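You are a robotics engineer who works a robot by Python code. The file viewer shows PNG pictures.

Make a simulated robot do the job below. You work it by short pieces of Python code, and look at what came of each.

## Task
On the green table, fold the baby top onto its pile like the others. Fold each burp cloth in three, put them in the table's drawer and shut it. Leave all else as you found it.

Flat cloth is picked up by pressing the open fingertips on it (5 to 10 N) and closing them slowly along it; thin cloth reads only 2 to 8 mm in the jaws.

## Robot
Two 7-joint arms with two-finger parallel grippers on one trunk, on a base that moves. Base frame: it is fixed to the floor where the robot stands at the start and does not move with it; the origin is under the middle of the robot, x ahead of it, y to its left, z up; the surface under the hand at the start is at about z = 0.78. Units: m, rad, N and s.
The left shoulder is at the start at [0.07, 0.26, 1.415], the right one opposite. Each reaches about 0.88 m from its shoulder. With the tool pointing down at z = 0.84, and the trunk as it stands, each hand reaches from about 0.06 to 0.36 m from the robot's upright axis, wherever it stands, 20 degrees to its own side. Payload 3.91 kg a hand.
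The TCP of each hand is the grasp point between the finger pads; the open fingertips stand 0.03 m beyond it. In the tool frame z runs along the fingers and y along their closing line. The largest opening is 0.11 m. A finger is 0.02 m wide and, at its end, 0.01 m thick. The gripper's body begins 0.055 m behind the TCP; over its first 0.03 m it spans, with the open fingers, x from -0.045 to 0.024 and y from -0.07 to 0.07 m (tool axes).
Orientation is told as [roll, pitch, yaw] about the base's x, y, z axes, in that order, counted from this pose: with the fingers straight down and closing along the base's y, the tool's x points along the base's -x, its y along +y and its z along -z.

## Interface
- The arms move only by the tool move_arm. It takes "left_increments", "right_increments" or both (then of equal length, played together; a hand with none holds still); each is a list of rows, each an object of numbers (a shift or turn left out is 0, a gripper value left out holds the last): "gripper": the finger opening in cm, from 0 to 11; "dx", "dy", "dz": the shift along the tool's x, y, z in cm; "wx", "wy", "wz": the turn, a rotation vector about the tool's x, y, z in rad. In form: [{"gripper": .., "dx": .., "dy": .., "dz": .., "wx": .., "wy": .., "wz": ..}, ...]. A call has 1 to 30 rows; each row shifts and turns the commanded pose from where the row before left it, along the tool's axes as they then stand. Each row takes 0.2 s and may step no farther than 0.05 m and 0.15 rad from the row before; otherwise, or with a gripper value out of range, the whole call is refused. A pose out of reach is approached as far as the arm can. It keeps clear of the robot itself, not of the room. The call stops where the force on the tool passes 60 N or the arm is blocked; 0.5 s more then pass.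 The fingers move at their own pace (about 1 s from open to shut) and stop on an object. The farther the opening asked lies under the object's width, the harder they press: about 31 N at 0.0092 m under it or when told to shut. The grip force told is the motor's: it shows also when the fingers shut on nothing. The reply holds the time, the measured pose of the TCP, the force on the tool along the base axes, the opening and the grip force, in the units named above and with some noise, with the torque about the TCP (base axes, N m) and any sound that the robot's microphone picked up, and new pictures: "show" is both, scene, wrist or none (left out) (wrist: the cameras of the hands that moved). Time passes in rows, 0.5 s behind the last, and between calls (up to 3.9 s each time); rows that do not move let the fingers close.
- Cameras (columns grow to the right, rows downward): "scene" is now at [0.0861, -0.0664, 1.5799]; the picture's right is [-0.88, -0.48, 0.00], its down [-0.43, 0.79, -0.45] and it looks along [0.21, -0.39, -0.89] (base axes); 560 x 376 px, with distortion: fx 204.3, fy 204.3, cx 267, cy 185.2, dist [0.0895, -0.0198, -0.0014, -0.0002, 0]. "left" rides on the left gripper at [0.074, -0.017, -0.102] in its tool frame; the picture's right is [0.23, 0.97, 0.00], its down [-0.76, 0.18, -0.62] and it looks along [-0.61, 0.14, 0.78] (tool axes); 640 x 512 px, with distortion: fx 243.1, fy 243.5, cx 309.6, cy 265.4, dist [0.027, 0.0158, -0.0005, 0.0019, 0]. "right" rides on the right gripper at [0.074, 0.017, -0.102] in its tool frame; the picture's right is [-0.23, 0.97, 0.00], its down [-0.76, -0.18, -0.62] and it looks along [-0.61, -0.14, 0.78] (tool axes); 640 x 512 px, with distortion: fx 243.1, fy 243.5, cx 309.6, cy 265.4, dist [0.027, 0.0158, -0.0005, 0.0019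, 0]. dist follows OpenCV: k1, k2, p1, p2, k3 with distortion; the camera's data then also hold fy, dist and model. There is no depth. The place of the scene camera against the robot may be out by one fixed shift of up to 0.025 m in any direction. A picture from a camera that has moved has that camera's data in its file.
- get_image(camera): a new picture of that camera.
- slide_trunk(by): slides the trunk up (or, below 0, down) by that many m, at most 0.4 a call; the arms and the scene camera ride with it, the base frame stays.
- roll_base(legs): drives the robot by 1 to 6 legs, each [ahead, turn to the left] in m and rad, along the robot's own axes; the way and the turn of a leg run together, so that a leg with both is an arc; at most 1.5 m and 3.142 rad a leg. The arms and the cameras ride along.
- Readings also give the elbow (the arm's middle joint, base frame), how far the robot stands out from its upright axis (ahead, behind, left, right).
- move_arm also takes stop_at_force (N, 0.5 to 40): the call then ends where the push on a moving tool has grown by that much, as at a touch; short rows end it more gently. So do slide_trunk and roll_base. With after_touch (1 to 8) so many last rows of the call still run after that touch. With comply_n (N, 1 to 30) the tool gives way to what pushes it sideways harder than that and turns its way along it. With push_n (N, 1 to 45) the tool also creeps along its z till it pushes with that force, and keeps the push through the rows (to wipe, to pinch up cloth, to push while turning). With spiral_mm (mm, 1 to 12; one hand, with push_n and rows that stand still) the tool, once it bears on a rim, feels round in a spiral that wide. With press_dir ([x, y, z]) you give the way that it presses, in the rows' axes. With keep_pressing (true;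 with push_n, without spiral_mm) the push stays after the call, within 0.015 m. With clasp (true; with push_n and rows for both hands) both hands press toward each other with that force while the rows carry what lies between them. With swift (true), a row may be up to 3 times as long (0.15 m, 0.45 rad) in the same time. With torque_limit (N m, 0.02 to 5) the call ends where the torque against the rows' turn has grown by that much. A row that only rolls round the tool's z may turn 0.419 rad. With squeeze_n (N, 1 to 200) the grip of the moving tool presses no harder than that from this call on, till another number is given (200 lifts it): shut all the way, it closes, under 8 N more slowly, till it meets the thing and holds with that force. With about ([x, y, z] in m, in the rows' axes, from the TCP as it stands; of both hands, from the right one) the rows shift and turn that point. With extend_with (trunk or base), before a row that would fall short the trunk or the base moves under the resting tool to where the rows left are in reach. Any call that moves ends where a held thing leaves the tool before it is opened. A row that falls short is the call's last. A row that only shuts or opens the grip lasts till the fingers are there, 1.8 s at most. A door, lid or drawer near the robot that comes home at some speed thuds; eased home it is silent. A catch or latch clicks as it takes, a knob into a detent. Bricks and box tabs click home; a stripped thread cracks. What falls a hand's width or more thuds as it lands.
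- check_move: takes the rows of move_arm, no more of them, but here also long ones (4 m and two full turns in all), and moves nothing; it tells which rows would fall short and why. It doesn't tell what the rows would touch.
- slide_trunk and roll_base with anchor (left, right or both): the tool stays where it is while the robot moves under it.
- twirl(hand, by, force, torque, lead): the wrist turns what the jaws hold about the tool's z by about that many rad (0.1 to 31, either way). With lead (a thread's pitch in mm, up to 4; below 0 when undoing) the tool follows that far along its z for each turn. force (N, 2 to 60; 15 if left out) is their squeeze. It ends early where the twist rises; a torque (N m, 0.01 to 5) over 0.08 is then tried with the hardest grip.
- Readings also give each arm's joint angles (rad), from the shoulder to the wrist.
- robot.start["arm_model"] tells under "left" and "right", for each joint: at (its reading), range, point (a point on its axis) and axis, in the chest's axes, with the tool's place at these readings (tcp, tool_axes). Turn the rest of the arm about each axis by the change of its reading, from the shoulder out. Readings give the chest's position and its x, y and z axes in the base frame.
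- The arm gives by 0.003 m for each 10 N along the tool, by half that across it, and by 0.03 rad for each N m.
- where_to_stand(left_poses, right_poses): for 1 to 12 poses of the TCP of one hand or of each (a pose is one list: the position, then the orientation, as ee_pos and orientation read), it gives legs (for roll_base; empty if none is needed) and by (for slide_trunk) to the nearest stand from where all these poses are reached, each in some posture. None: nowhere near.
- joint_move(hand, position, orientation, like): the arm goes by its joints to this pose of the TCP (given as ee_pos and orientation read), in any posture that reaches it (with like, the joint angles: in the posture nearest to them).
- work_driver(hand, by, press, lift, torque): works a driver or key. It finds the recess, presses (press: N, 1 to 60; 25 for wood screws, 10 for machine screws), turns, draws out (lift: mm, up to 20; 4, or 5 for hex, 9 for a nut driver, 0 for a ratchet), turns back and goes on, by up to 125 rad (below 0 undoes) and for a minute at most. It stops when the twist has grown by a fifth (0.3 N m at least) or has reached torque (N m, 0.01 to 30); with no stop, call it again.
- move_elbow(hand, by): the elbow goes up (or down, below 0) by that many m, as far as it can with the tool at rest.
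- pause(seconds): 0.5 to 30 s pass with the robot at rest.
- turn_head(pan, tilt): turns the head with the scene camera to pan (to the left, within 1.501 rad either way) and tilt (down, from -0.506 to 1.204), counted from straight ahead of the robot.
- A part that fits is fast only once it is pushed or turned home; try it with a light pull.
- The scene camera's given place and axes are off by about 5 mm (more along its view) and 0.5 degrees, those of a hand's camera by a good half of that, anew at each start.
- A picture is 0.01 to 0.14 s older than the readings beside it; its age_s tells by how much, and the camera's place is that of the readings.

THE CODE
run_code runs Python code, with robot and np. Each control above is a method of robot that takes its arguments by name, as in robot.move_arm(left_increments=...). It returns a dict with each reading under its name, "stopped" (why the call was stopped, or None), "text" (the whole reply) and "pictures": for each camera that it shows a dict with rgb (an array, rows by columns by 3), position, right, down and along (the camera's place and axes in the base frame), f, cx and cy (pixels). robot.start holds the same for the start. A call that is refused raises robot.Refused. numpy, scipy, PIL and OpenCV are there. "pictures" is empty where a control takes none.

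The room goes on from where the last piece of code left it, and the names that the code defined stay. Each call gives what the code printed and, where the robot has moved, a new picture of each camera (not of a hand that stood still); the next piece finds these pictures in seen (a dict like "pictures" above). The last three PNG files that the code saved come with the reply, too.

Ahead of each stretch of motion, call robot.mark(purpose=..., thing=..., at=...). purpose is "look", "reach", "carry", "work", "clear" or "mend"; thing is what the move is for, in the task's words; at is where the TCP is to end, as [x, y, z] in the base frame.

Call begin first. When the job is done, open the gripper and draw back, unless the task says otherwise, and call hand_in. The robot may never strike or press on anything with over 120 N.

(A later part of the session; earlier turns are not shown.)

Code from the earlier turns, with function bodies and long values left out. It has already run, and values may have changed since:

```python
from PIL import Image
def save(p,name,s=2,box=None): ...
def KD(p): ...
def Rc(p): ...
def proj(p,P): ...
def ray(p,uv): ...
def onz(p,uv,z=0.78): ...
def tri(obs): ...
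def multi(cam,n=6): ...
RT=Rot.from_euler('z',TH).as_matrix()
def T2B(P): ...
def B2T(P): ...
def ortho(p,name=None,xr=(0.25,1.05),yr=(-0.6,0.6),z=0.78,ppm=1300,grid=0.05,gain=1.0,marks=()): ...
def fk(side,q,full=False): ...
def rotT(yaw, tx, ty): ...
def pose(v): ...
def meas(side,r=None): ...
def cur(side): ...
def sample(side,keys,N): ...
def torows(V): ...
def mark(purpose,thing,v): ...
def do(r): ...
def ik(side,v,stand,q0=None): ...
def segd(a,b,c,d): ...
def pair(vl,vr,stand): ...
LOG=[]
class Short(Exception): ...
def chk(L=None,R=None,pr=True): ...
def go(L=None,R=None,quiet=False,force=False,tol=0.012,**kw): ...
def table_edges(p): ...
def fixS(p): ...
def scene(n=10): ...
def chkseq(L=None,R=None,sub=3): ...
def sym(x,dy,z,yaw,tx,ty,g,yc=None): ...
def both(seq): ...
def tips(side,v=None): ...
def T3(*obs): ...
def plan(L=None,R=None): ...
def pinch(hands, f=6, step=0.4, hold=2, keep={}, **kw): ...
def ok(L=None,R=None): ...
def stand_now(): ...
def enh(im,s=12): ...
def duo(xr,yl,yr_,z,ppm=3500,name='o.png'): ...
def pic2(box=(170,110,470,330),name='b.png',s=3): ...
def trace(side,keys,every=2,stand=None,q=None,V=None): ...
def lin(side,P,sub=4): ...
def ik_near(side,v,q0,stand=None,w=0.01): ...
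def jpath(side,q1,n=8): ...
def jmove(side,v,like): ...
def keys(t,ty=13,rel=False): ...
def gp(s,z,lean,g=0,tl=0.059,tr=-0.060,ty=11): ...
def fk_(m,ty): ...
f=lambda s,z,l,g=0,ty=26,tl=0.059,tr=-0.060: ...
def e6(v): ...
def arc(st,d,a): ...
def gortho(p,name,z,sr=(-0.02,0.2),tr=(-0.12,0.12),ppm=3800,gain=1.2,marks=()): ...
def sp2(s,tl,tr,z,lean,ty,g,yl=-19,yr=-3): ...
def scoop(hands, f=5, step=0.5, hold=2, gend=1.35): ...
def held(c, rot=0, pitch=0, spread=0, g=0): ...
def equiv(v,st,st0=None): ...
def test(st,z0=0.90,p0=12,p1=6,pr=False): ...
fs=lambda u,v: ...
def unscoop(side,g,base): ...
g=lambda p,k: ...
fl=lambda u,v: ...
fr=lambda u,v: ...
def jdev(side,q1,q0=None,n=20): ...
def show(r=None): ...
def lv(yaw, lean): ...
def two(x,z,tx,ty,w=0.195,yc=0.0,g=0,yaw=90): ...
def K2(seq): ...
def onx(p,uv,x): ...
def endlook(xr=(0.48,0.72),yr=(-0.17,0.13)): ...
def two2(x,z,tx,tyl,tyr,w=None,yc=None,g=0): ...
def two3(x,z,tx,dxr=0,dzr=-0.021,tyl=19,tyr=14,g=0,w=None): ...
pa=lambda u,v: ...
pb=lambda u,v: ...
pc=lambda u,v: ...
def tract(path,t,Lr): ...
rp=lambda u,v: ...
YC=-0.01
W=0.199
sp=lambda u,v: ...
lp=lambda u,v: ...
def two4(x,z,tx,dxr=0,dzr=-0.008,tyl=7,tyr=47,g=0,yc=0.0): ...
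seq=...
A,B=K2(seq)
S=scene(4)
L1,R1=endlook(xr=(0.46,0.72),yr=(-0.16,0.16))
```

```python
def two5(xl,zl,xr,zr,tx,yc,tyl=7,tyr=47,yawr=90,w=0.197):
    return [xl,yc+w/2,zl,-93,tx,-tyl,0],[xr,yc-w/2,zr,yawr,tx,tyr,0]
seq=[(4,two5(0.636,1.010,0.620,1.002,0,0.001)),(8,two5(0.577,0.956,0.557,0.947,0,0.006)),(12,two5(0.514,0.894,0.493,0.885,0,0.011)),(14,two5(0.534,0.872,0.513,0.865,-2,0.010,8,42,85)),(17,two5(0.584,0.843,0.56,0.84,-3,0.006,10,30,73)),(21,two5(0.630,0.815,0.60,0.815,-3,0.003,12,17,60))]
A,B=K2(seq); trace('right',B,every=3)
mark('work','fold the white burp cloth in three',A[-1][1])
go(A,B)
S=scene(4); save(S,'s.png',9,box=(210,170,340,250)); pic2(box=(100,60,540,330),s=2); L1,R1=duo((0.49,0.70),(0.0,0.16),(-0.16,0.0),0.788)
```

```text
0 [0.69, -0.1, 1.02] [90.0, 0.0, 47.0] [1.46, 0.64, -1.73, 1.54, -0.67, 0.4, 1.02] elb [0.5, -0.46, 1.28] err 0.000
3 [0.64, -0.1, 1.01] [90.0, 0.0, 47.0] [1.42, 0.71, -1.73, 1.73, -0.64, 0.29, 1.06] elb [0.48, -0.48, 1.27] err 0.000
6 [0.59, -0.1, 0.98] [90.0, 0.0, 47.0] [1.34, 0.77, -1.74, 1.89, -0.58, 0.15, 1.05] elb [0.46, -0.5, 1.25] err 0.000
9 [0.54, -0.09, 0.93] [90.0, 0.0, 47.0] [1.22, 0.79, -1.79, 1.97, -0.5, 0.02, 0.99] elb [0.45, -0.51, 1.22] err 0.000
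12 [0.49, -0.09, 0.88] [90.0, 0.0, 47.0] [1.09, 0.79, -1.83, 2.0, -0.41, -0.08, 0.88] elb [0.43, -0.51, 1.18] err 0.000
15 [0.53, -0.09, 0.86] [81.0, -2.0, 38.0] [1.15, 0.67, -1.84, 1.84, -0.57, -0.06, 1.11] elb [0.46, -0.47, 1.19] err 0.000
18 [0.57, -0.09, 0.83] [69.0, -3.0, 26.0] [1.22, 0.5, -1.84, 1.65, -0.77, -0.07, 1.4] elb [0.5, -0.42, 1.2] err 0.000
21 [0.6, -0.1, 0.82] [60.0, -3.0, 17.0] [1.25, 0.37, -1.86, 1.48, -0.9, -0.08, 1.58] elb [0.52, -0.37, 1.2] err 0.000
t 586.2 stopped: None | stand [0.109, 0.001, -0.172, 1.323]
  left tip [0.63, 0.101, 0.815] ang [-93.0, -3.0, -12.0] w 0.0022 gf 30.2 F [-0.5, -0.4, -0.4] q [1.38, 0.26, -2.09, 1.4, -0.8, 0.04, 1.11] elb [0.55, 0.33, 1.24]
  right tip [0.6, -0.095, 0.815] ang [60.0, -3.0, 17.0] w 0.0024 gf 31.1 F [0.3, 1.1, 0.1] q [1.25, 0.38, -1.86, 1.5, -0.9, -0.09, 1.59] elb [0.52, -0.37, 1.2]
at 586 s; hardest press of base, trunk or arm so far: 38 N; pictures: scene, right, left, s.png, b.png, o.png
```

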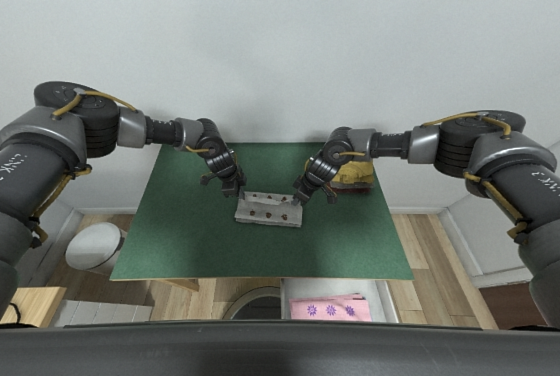

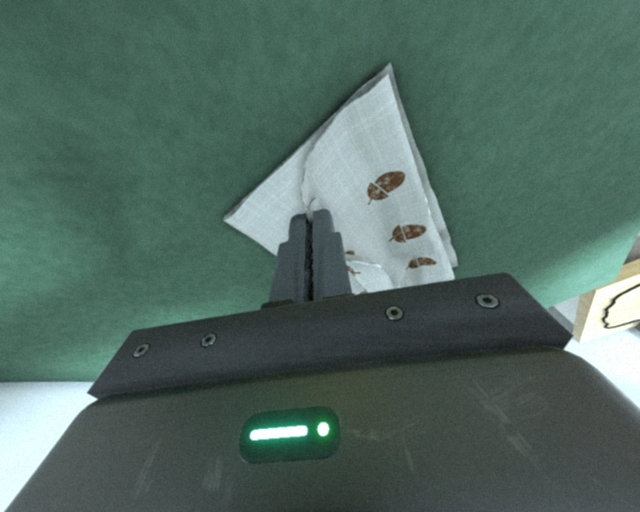

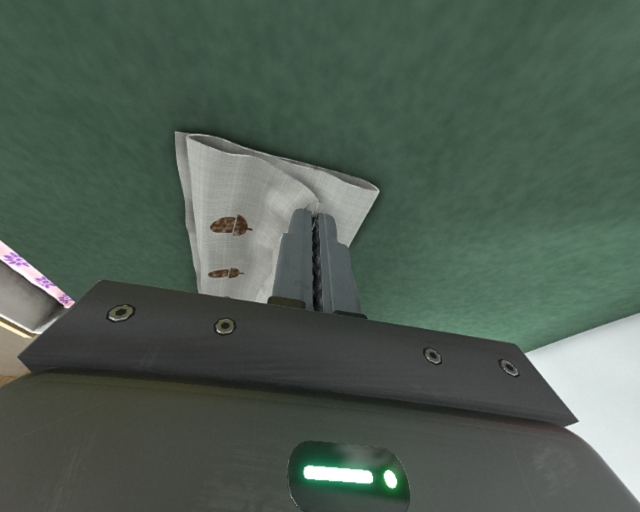

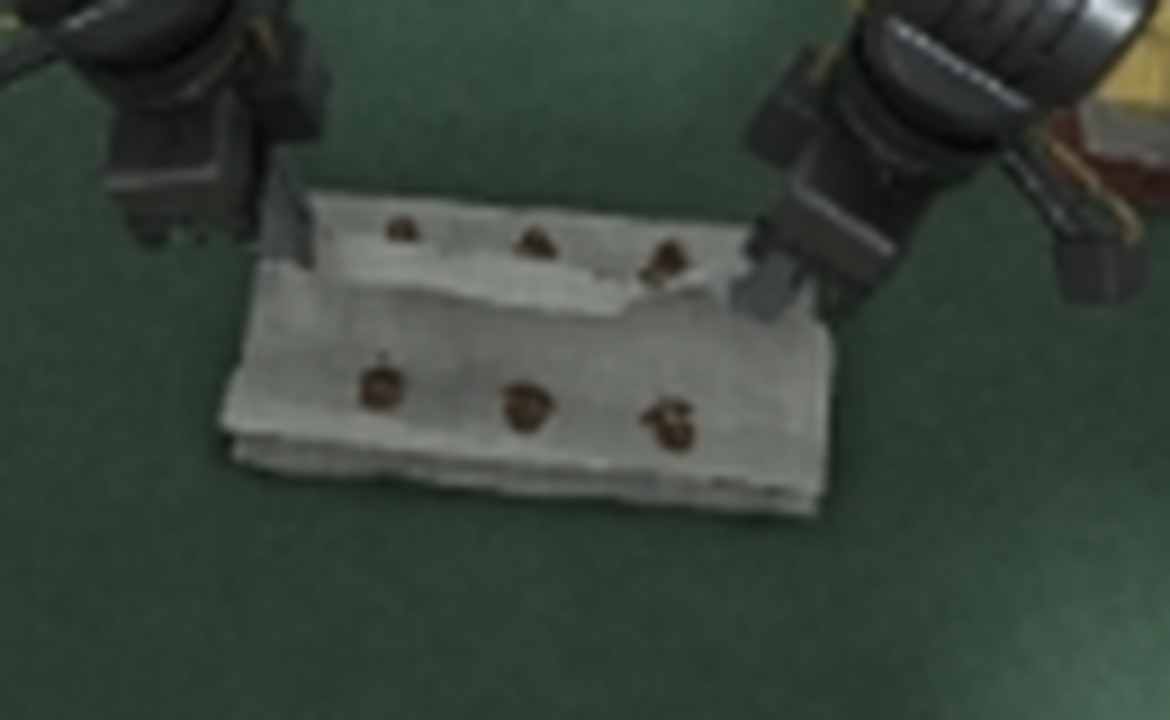

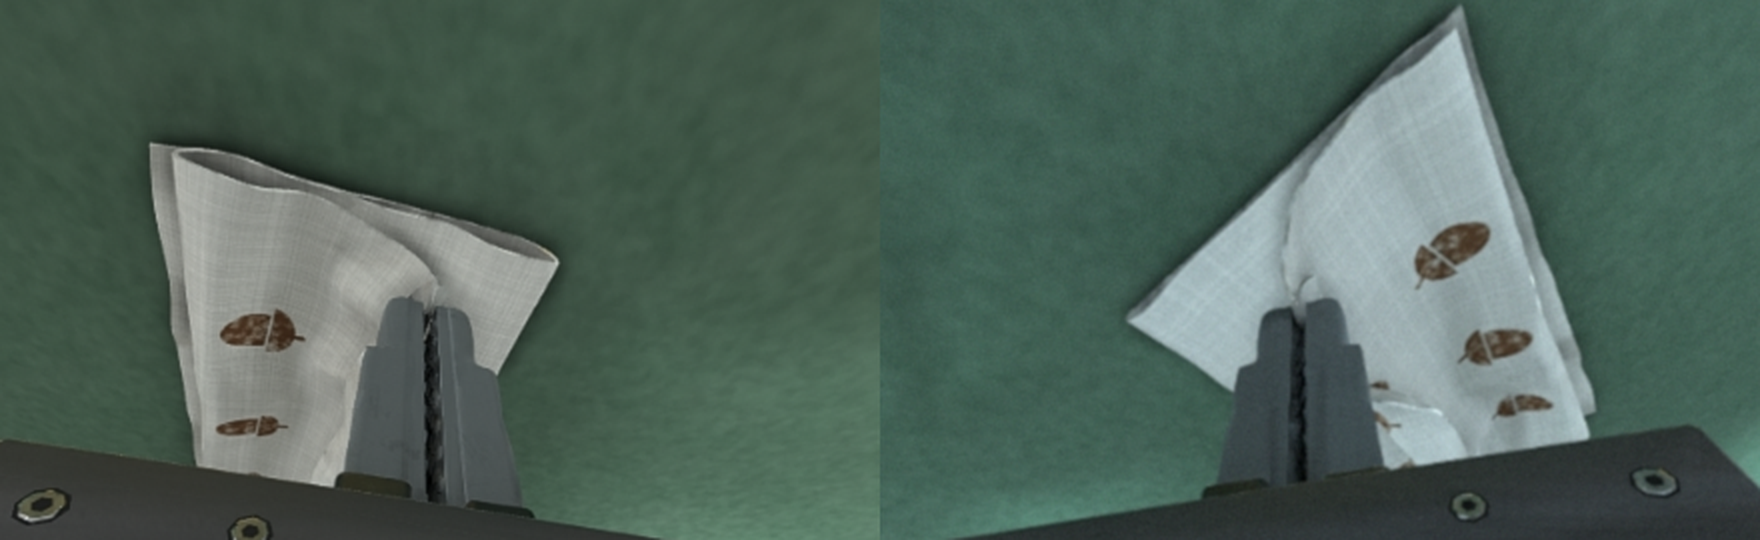

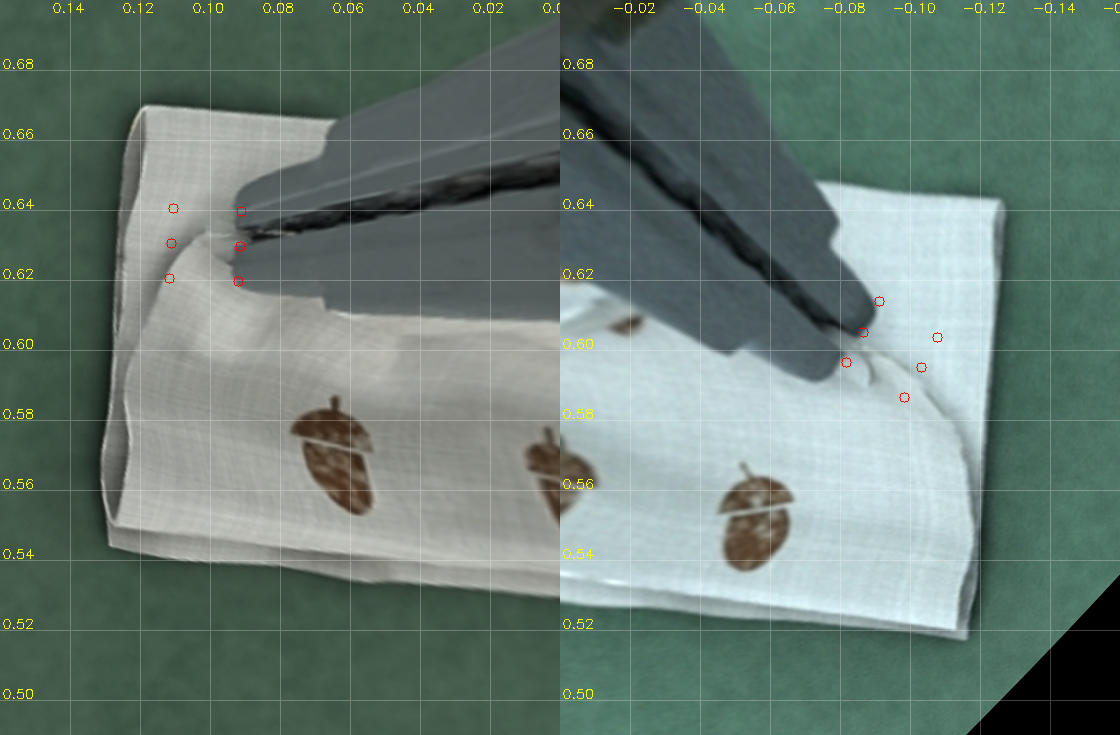

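```python
A=[(3,[0.637,0.103,0.798,-95,-3,-13,0]),(6,[0.642,0.103,0.798,-95,-3,-13,2.2]),(10,[0.645,0.097,0.835,-95,-3,-16,3.0])]
B=[(3,[0.610,-0.098,0.798,60,0,15,0]),(6,[0.615,-0.101,0.798,62,0,15,2.2]),(10,[0.622,-0.098,0.835,82,-2,16,3.0])]
mark('clear','white burp cloth',A[-1][1])
go(A,B)
S=scene(4); save(S,'s.png',9,box=(210,170,340,250)); pic2(box=(100,60,540,330),s=2); L1,R1=duo((0.51,0.70),(0.0,0.16),(-0.16,0.0),0.788)
```

```text
t 589.1 stopped: None | stand [0.109, 0.001, -0.172, 1.324]
  left tip [0.646, 0.098, 0.835] ang [-95.0, -3.0, -16.0] w 0.0294 gf 0.1 F [0.0, -0.2, -0.9] q [1.41, 0.28, -2.09, 1.38, -0.77, 0.12, 1.04] elb [0.55, 0.34, 1.25]
  right tip [0.622, -0.098, 0.835] ang [82.0, -2.0, 16.0] w 0.0307 gf 0.0 F [0.1, 1.0, -0.1] q [1.34, 0.35, -1.94, 1.48, -0.87, -0.02, 1.24] elb [0.53, -0.36, 1.23]
at 589 s; hardest press of base, trunk or arm so far: 38 N; pictures: scene, right, left, s.png, b.png, o.png
```

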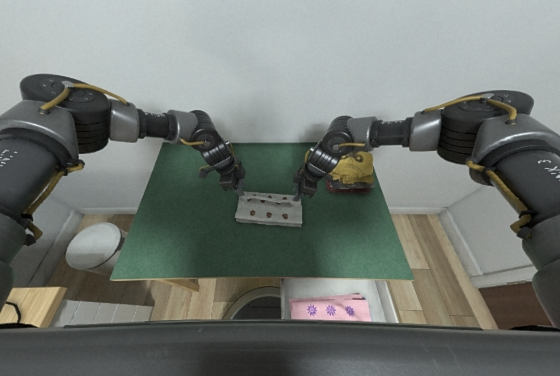

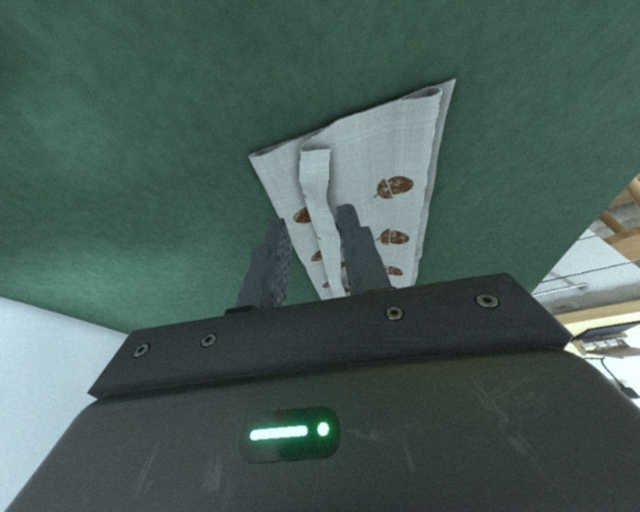

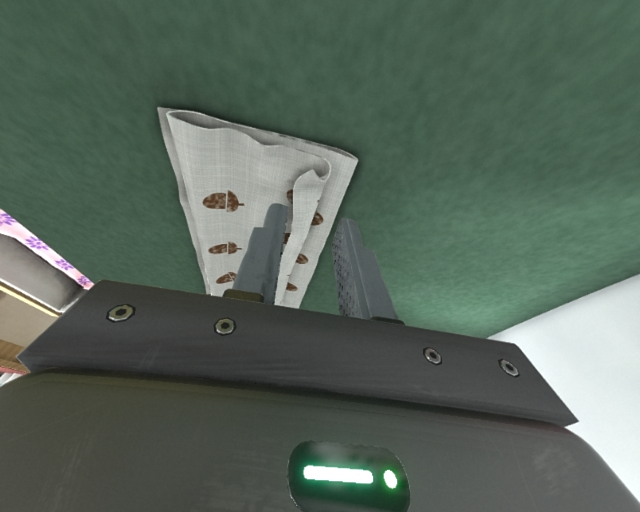

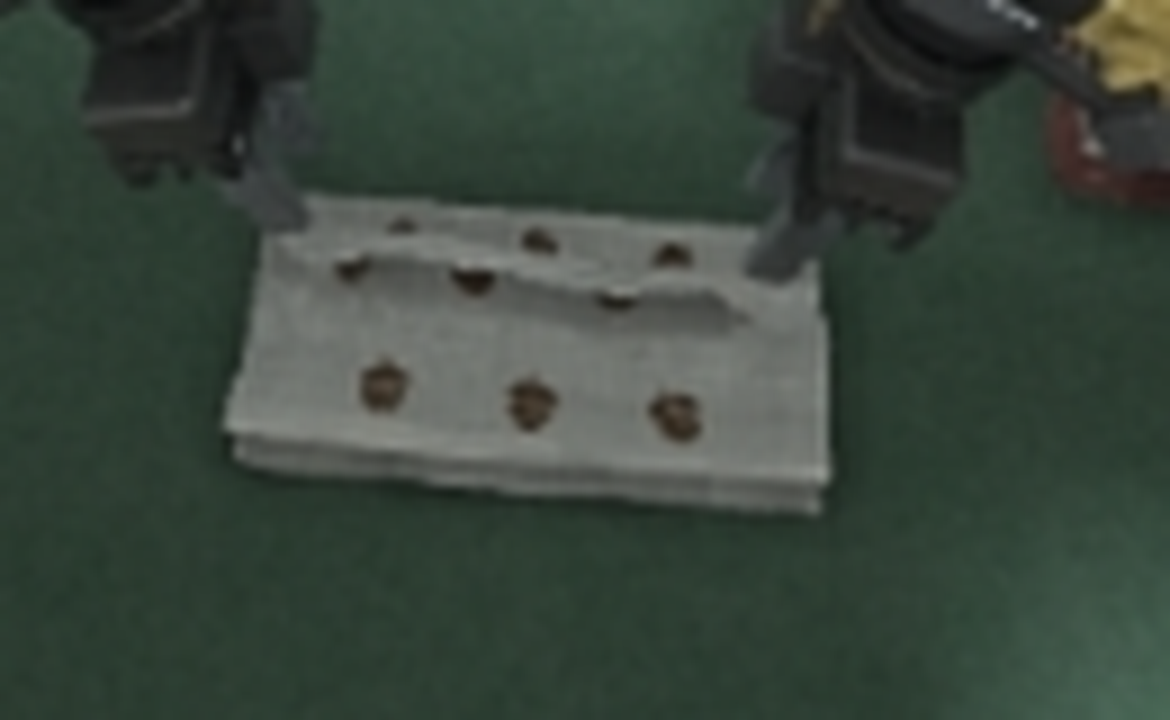

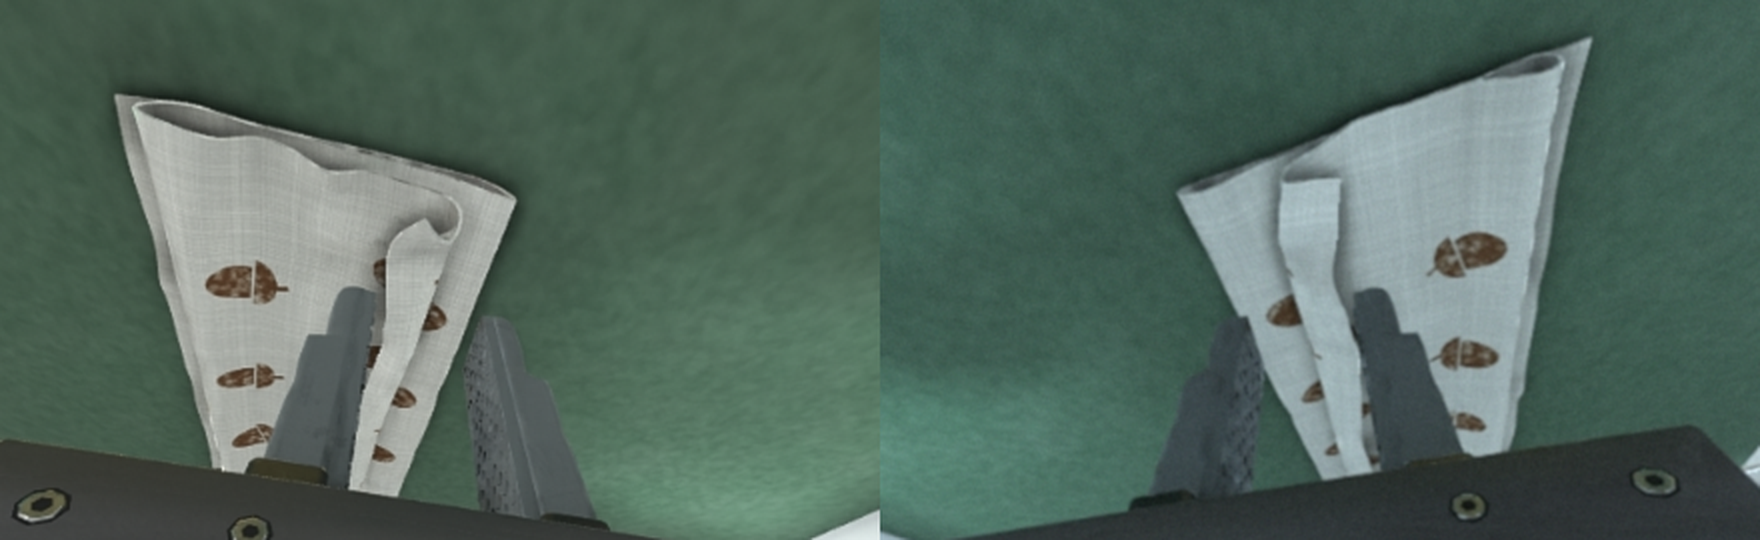

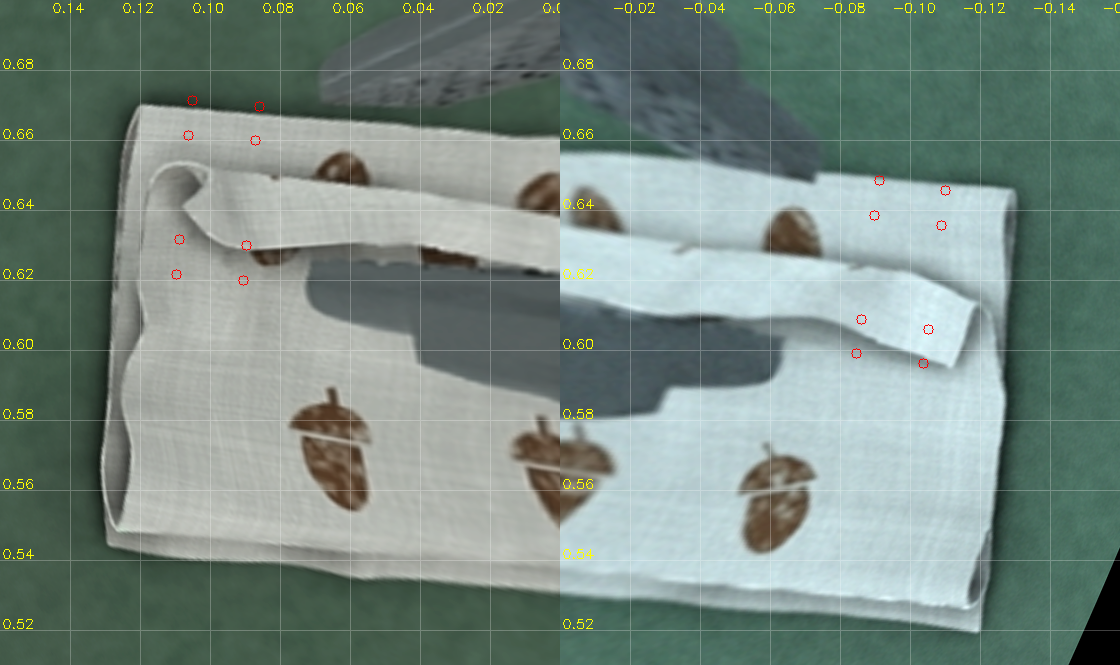

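```python
A=[(2,[0.638,0.090,0.818,-96,6,-17,3.5]),(4,[0.638,0.089,0.797,-96,8,-17,3.5]),(8,[0.664,0.086,0.7945,-96,5,-17,3.5]),(10,[0.666,0.086,0.7865,-96,-4,-17,3.5])]
B=[(2,[0.613,-0.088,0.818,84,6,17,3.5]),(4,[0.613,-0.088,0.797,84,8,17,3.5]),(8,[0.644,-0.091,0.7945,84,5,17,3.5]),(10,[0.646,-0.091,0.7865,84,-2,17,3.5])]
mark('reach','white burp cloth',A[-1][1])
go(A,B)
S=scene(4); save(S,'s.png',9,box=(210,170,340,250)); pic2(box=(130,90,500,320),s=2.4)
```

```text
t 591.5 stopped: None | stand [0.109, 0.001, -0.172, 1.323]
  left tip [0.666, 0.085, 0.786] ang [-96.0, -4.0, -17.0] w 0.0354 gf 0.0 F [0.3, -0.0, -0.2] q [1.31, 0.19, -2.12, 1.11, -0.7, 0.24, 0.93] elb [0.54, 0.3, 1.21]
  right tip [0.646, -0.091, 0.786] ang [84.0, -2.0, 17.0] w 0.0347 gf 0.0 F [0.2, 0.8, 0.4] q [1.26, 0.26, -1.97, 1.23, -0.79, 0.06, 1.09] elb [0.53, -0.33, 1.2]
at 592 s; hardest press of base, trunk or arm so far: 38 N; pictures: scene, right, left, s.png, b.png
```

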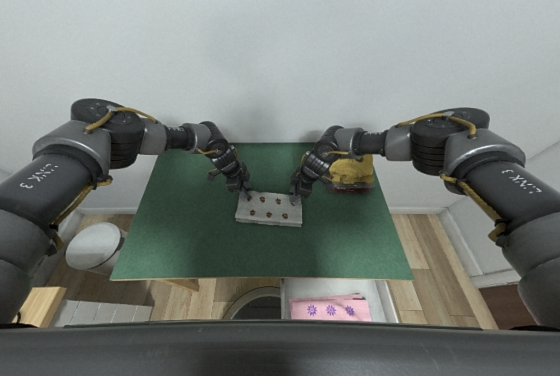

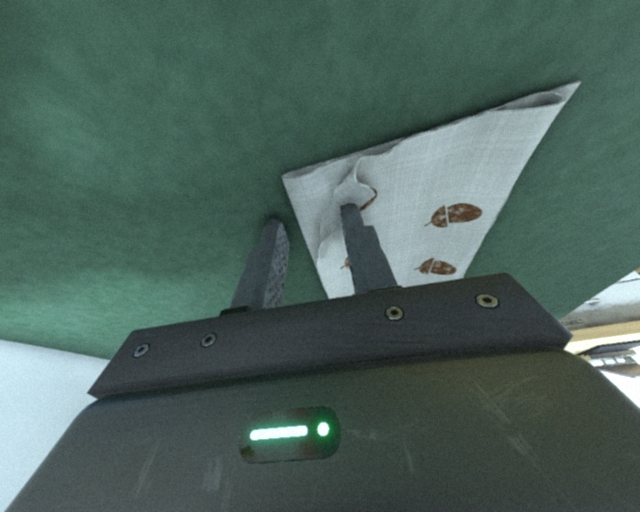

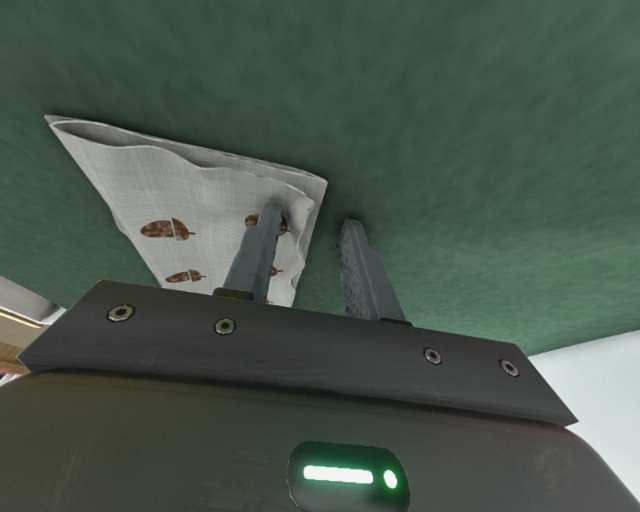

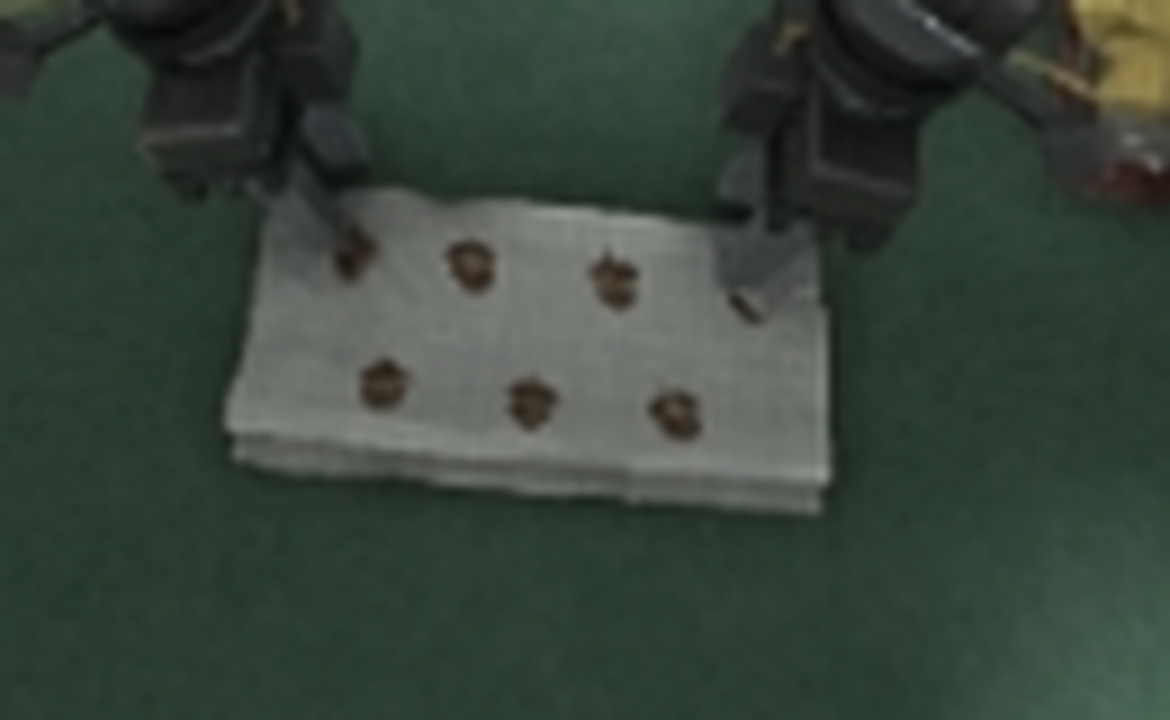

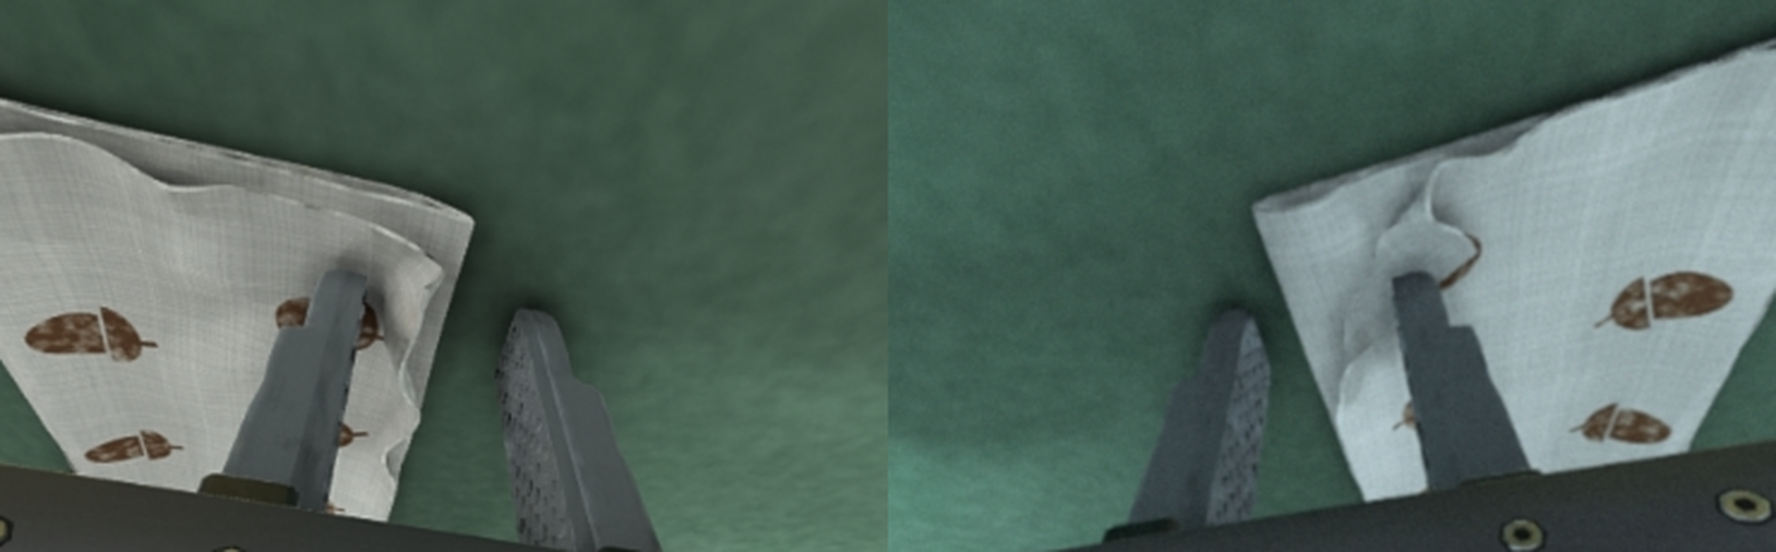

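```python
print(cur('left'),cur('right'))
L1,R1=pic2()
duo((0.56,0.72),(0.02,0.17),(-0.17,-0.02),0.785)
S=scene(8); ortho(S,'s.png',xr=(0.40,0.80),yr=(-0.3,0.3),z=0.785,ppm=2000,marks=tips('left')+tips('right'));
```

```text
[ 6.65955861e-01  8.49755251e-02  7.86264346e-01 -9.60612502e+01
 -4.19737335e+00 -1.74785956e+01  3.50000000e+00] [ 0.64601689 -0.0912072   0.78593166 84.01060062 -2.1343739  17.00190404
  3.5       ]
at 592 s; hardest press of base, trunk or arm so far: 38 N; pictures: b.png, o.png, s.png
```

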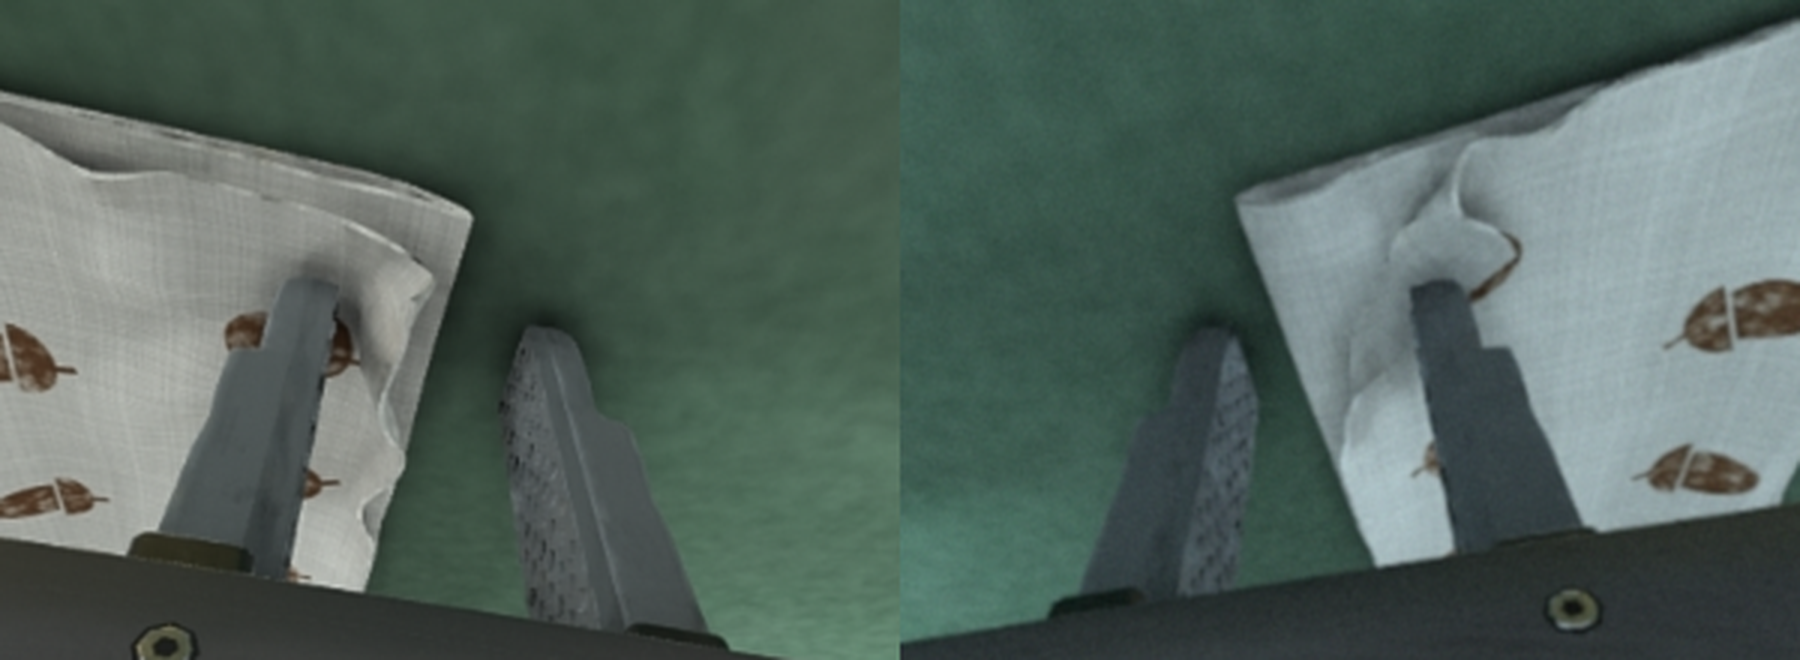

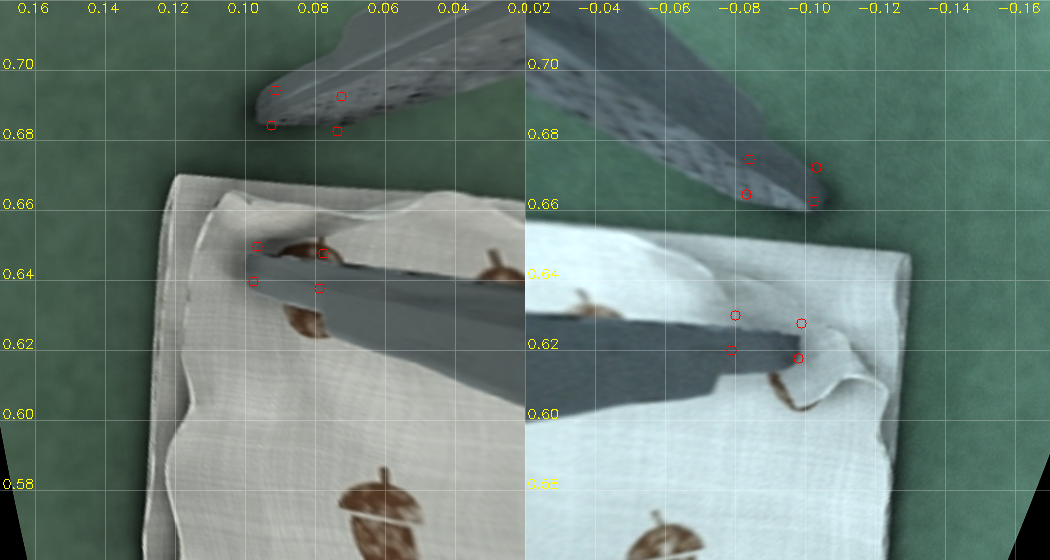

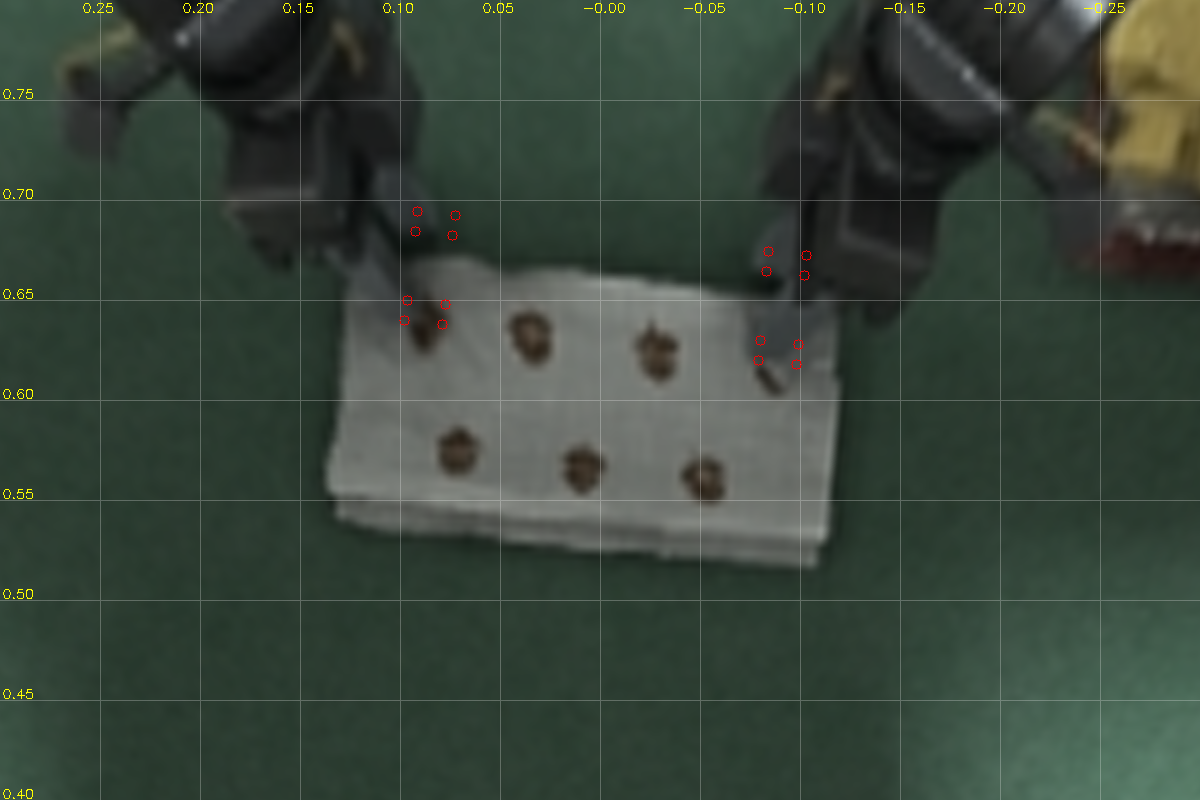

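```python
R1=multi('right',10)
im=R1['rgb'][135:290,265:430].astype(float)
im=np.clip((im-70)*2.0,0,255).astype(np.uint8)
Image.fromarray(im).resize((165*7,155*7),Image.BICUBIC).save('a.png')
for t in LOG[-4:]: print(t[:900]); print('--')
```

```text
clock: 581.0
left_ee_pos: [0.6916, -0.0588, 1.054]
left_orientation: [-0.002, -0.119, -1.81]
left_ft_force: [-0.4, -0.4, -0.7]
left_wrist_torque: [0.04, -0.05, 0.03]
left_width: 0.0022
left_grasp_force: 31.2
left_joint angles: [1.791, 0.232, -2.014, 1.491, -1.079, 0.279, 1.285]
left_elbow: [0.611, 0.182, 1.393]
right_ee_pos: [0.6401, -0.2761, 1.0373]
right_orientation: [-0.004, -0.817, 1.337]
right_ft_force: [0.2, 1.2, -0.2]
right_wrist_torque: [-0.08, 0.03, 0.0]
right_width: 0.0024
right_grasp_force: 31.6
right_joint angles: [1.459, 0.639, -1.731, 1.553, -0.667, 0.394, 1.021]
right_elbow: [0.38, -0.566, 1.283]
left joints allow a turn about the tool's z of: [4.538, -1.745]
right joints allow a turn about the tool's z of: [2.269, -4.363]
trunk travel left (down, up): [-0.833, 0.107]
robot x, y, heading: [0.1067, -0.0244, -0.237]
stands out: [0.63, 0.28, 0.4, 0.54]
chest position: [0.1097
--
clock: 586.2
left_ee_pos: [0.6392, -0.0419, 0.8447]
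left_orientation: [-0.037, -0.213, -1.85]
left_ft_force: [-0.6, -0.3, -0.4]
left_wrist_torque: [0.01, -0.07, 0.03]
left_width: 0.0022
left_grasp_force: 30.2
left_joint angles: [1.382, 0.262, -2.093, 1.4, -0.805, 0.04, 1.11]
left_elbow: [0.609, 0.196, 1.238]
right_ee_pos: [0.5611, -0.2404, 0.8438]
right_orientation: [0.197, -0.232, 0.789]
right_ft_force: [0.5, 1.0, 0.1]
right_wrist_torque: [-0.1, 0.05, 0.04]
right_width: 0.0024
right_grasp_force: 31.1
right_joint angles: [1.246, 0.377, -1.857, 1.501, -0.899, -0.087, 1.587]
right_elbow: [0.422, -0.484, 1.199]
left joints allow a turn about the tool's z of: [4.363, -2.269]
right joints allow a turn about the tool's z of: [1.571, -4.887]
trunk travel left (down, up): [-0.833, 0.107]
robot x, y, heading: [0.1067, -0.0244, -0.237]
stands out: [0.58, 0.28, 0.41, 0.45]
chest position: [0.1098, 
--
clock: 589.1
left_ee_pos: [0.6542, -0.047, 0.864]
left_orientation: [-0.033, -0.279, -1.888]
left_ft_force: [0.0, -0.2, -0.9]
left_wrist_torque: [0.0, 0.01, 0.0]
left_width: 0.0294
left_grasp_force: 0.1
left_joint angles: [1.412, 0.284, -2.089, 1.381, -0.766, 0.122, 1.044]
left_elbow: [0.611, 0.2031, 1.251]
right_ee_pos: [0.5817, -0.2476, 0.8637]
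right_orientation: [0.077, -0.276, 1.187]
right_ft_force: [0.3, 1.0, -0.1]
right_wrist_torque: [-0.12, 0.03, 0.0]
right_width: 0.0307
right_grasp_force: 0.0
right_joint angles: [1.335, 0.351, -1.936, 1.48, -0.866, -0.024, 1.239]
right_elbow: [0.435, -0.478, 1.228]
left joints allow a turn about the tool's z of: [4.189, -2.269]
right joints allow a turn about the tool's z of: [1.92, -4.538]
trunk travel left (down, up): [-0.833, 0.107]
robot x, y, heading: [0.1067, -0.0244, -0.237]
stands out: [0.6, 0.28, 0.42, 0.44]
chest position: [0.1098, -0.0
--
clock: 591.5
left_ee_pos: [0.6717, -0.0635, 0.8148]
left_orientation: [-0.042, -0.311, -1.904]
left_ft_force: [0.3, -0.1, -0.2]
left_wrist_torque: [0.02, 0.03, 0.0]
left_width: 0.0354
left_grasp_force: 0.0
left_joint angles: [1.311, 0.187, -2.121, 1.11, -0.703, 0.237, 0.927]
left_elbow: [0.599, 0.169, 1.211]
right_ee_pos: [0.6063, -0.2473, 0.8146]
right_orientation: [0.07, -0.291, 1.222]
right_ft_force: [0.4, 0.7, 0.4]
right_wrist_torque: [-0.08, 0.05, 0.02]
right_width: 0.0347
right_grasp_force: 0.0
right_joint angles: [1.257, 0.265, -1.974, 1.234, -0.791, 0.059, 1.086]
right_elbow: [0.44, -0.447, 1.196]
left joints allow a turn about the tool's z of: [4.189, -3.84]
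right joints allow a turn about the tool's z of: [2.618, -4.363]
trunk travel left (down, up): [-0.833, 0.107]
robot x, y, heading: [0.1067, -0.0244, -0.237]
stands out: [0.62, 0.28, 0.39, 0.41]
chest position: [0.11, -0.026
--
at 592 s; hardest press of base, trunk or arm so far: 38 N; pictures: a.png
```

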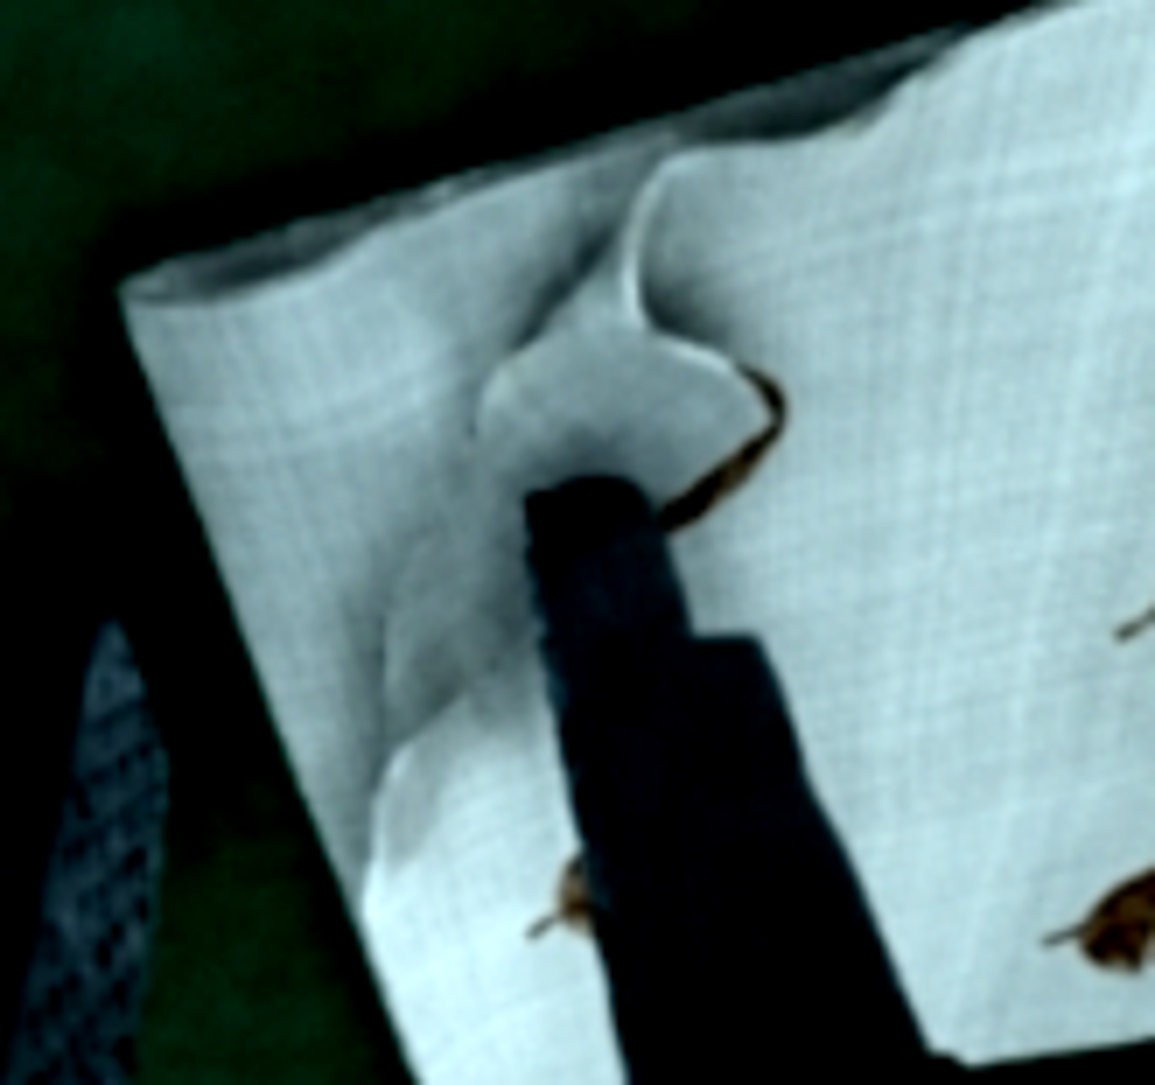

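```python
def nearpose(p,ang,g):
    R=RT.T@rotT(*ang); y=R[:,1]*np.sign(R[0,1]); return list(np.array(p)+y*g/200)+list(ang)+[g]
c=cur('right'); ang=[60,11,3]
p0=np.array([0.592,-0.091,0.7855]); d=np.array([0.87,-0.5,0])
K=[(2,list(c[:2])+[0.802]+list(c[3:])),(6,nearpose(p0+[0,0,0.015],ang,4.5)),(8,nearpose(p0,ang,4.5)),(9,nearpose(p0,ang,4.5)),(17,nearpose(p0+d*0.058,ang,4.5)),(19,nearpose(p0+d*0.064+[0,0,0.018],ang,4.5)),(23,[0.645,-0.091,0.806,84,-2,17,3.7])]
for k in K: print(k[0],np.round(k[1],3))
mark('mend','white burp cloth',K[-1][1])
go(R=K)
R1=multi('right',6); save(R1,'a.png',4,(200,100,460,320)) if False else Image.fromarray(R1['rgb'][100:320,200:460]).resize((1040,880),Image.LANCZOS).save('a.png')
ortho(R1,'o.png',xr=(0.50,0.70),yr=(-0.18,0.0),z=0.785,ppm=4000,grid=0.02,marks=tips('right'),gain=1.2);
```

```text
2 [ 0.646 -0.091  0.802 84.011 -2.134 17.002  3.5  ]
6 [ 0.611 -0.102  0.804 60.    11.     3.     4.5  ]
8 [ 0.611 -0.102  0.789 60.    11.     3.     4.5  ]
9 [ 0.611 -0.102  0.789 60.    11.     3.     4.5  ]
17 [ 0.662 -0.131  0.789 60.    11.     3.     4.5  ]
19 [ 0.667 -0.134  0.807 60.    11.     3.     4.5  ]
23 [ 0.645 -0.091  0.806 84.    -2.    17.     3.7  ]
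t 598.1 stopped: None | stand [0.109, 0.001, -0.172, 1.322]
  left tip [0.666, 0.085, 0.786] ang [-96.0, -4.0, -17.0] w 0.0354 gf 0.0 F [-0.2, -0.3, -0.3] q [1.31, 0.19, -2.12, 1.11, -0.7, 0.23, 0.93] elb [0.54, 0.3, 1.21]
  right tip [0.645, -0.091, 0.806] ang [84.0, -2.0, 17.0] w 0.0367 gf 0.1 F [0.2, 0.6, 0.0] q [1.29, 0.29, -1.95, 1.3, -0.83, 0.04, 1.12] elb [0.53, -0.34, 1.21]
at 598 s; hardest press of base, trunk or arm so far: 38 N; pictures: scene, right, a.png, o.png
```

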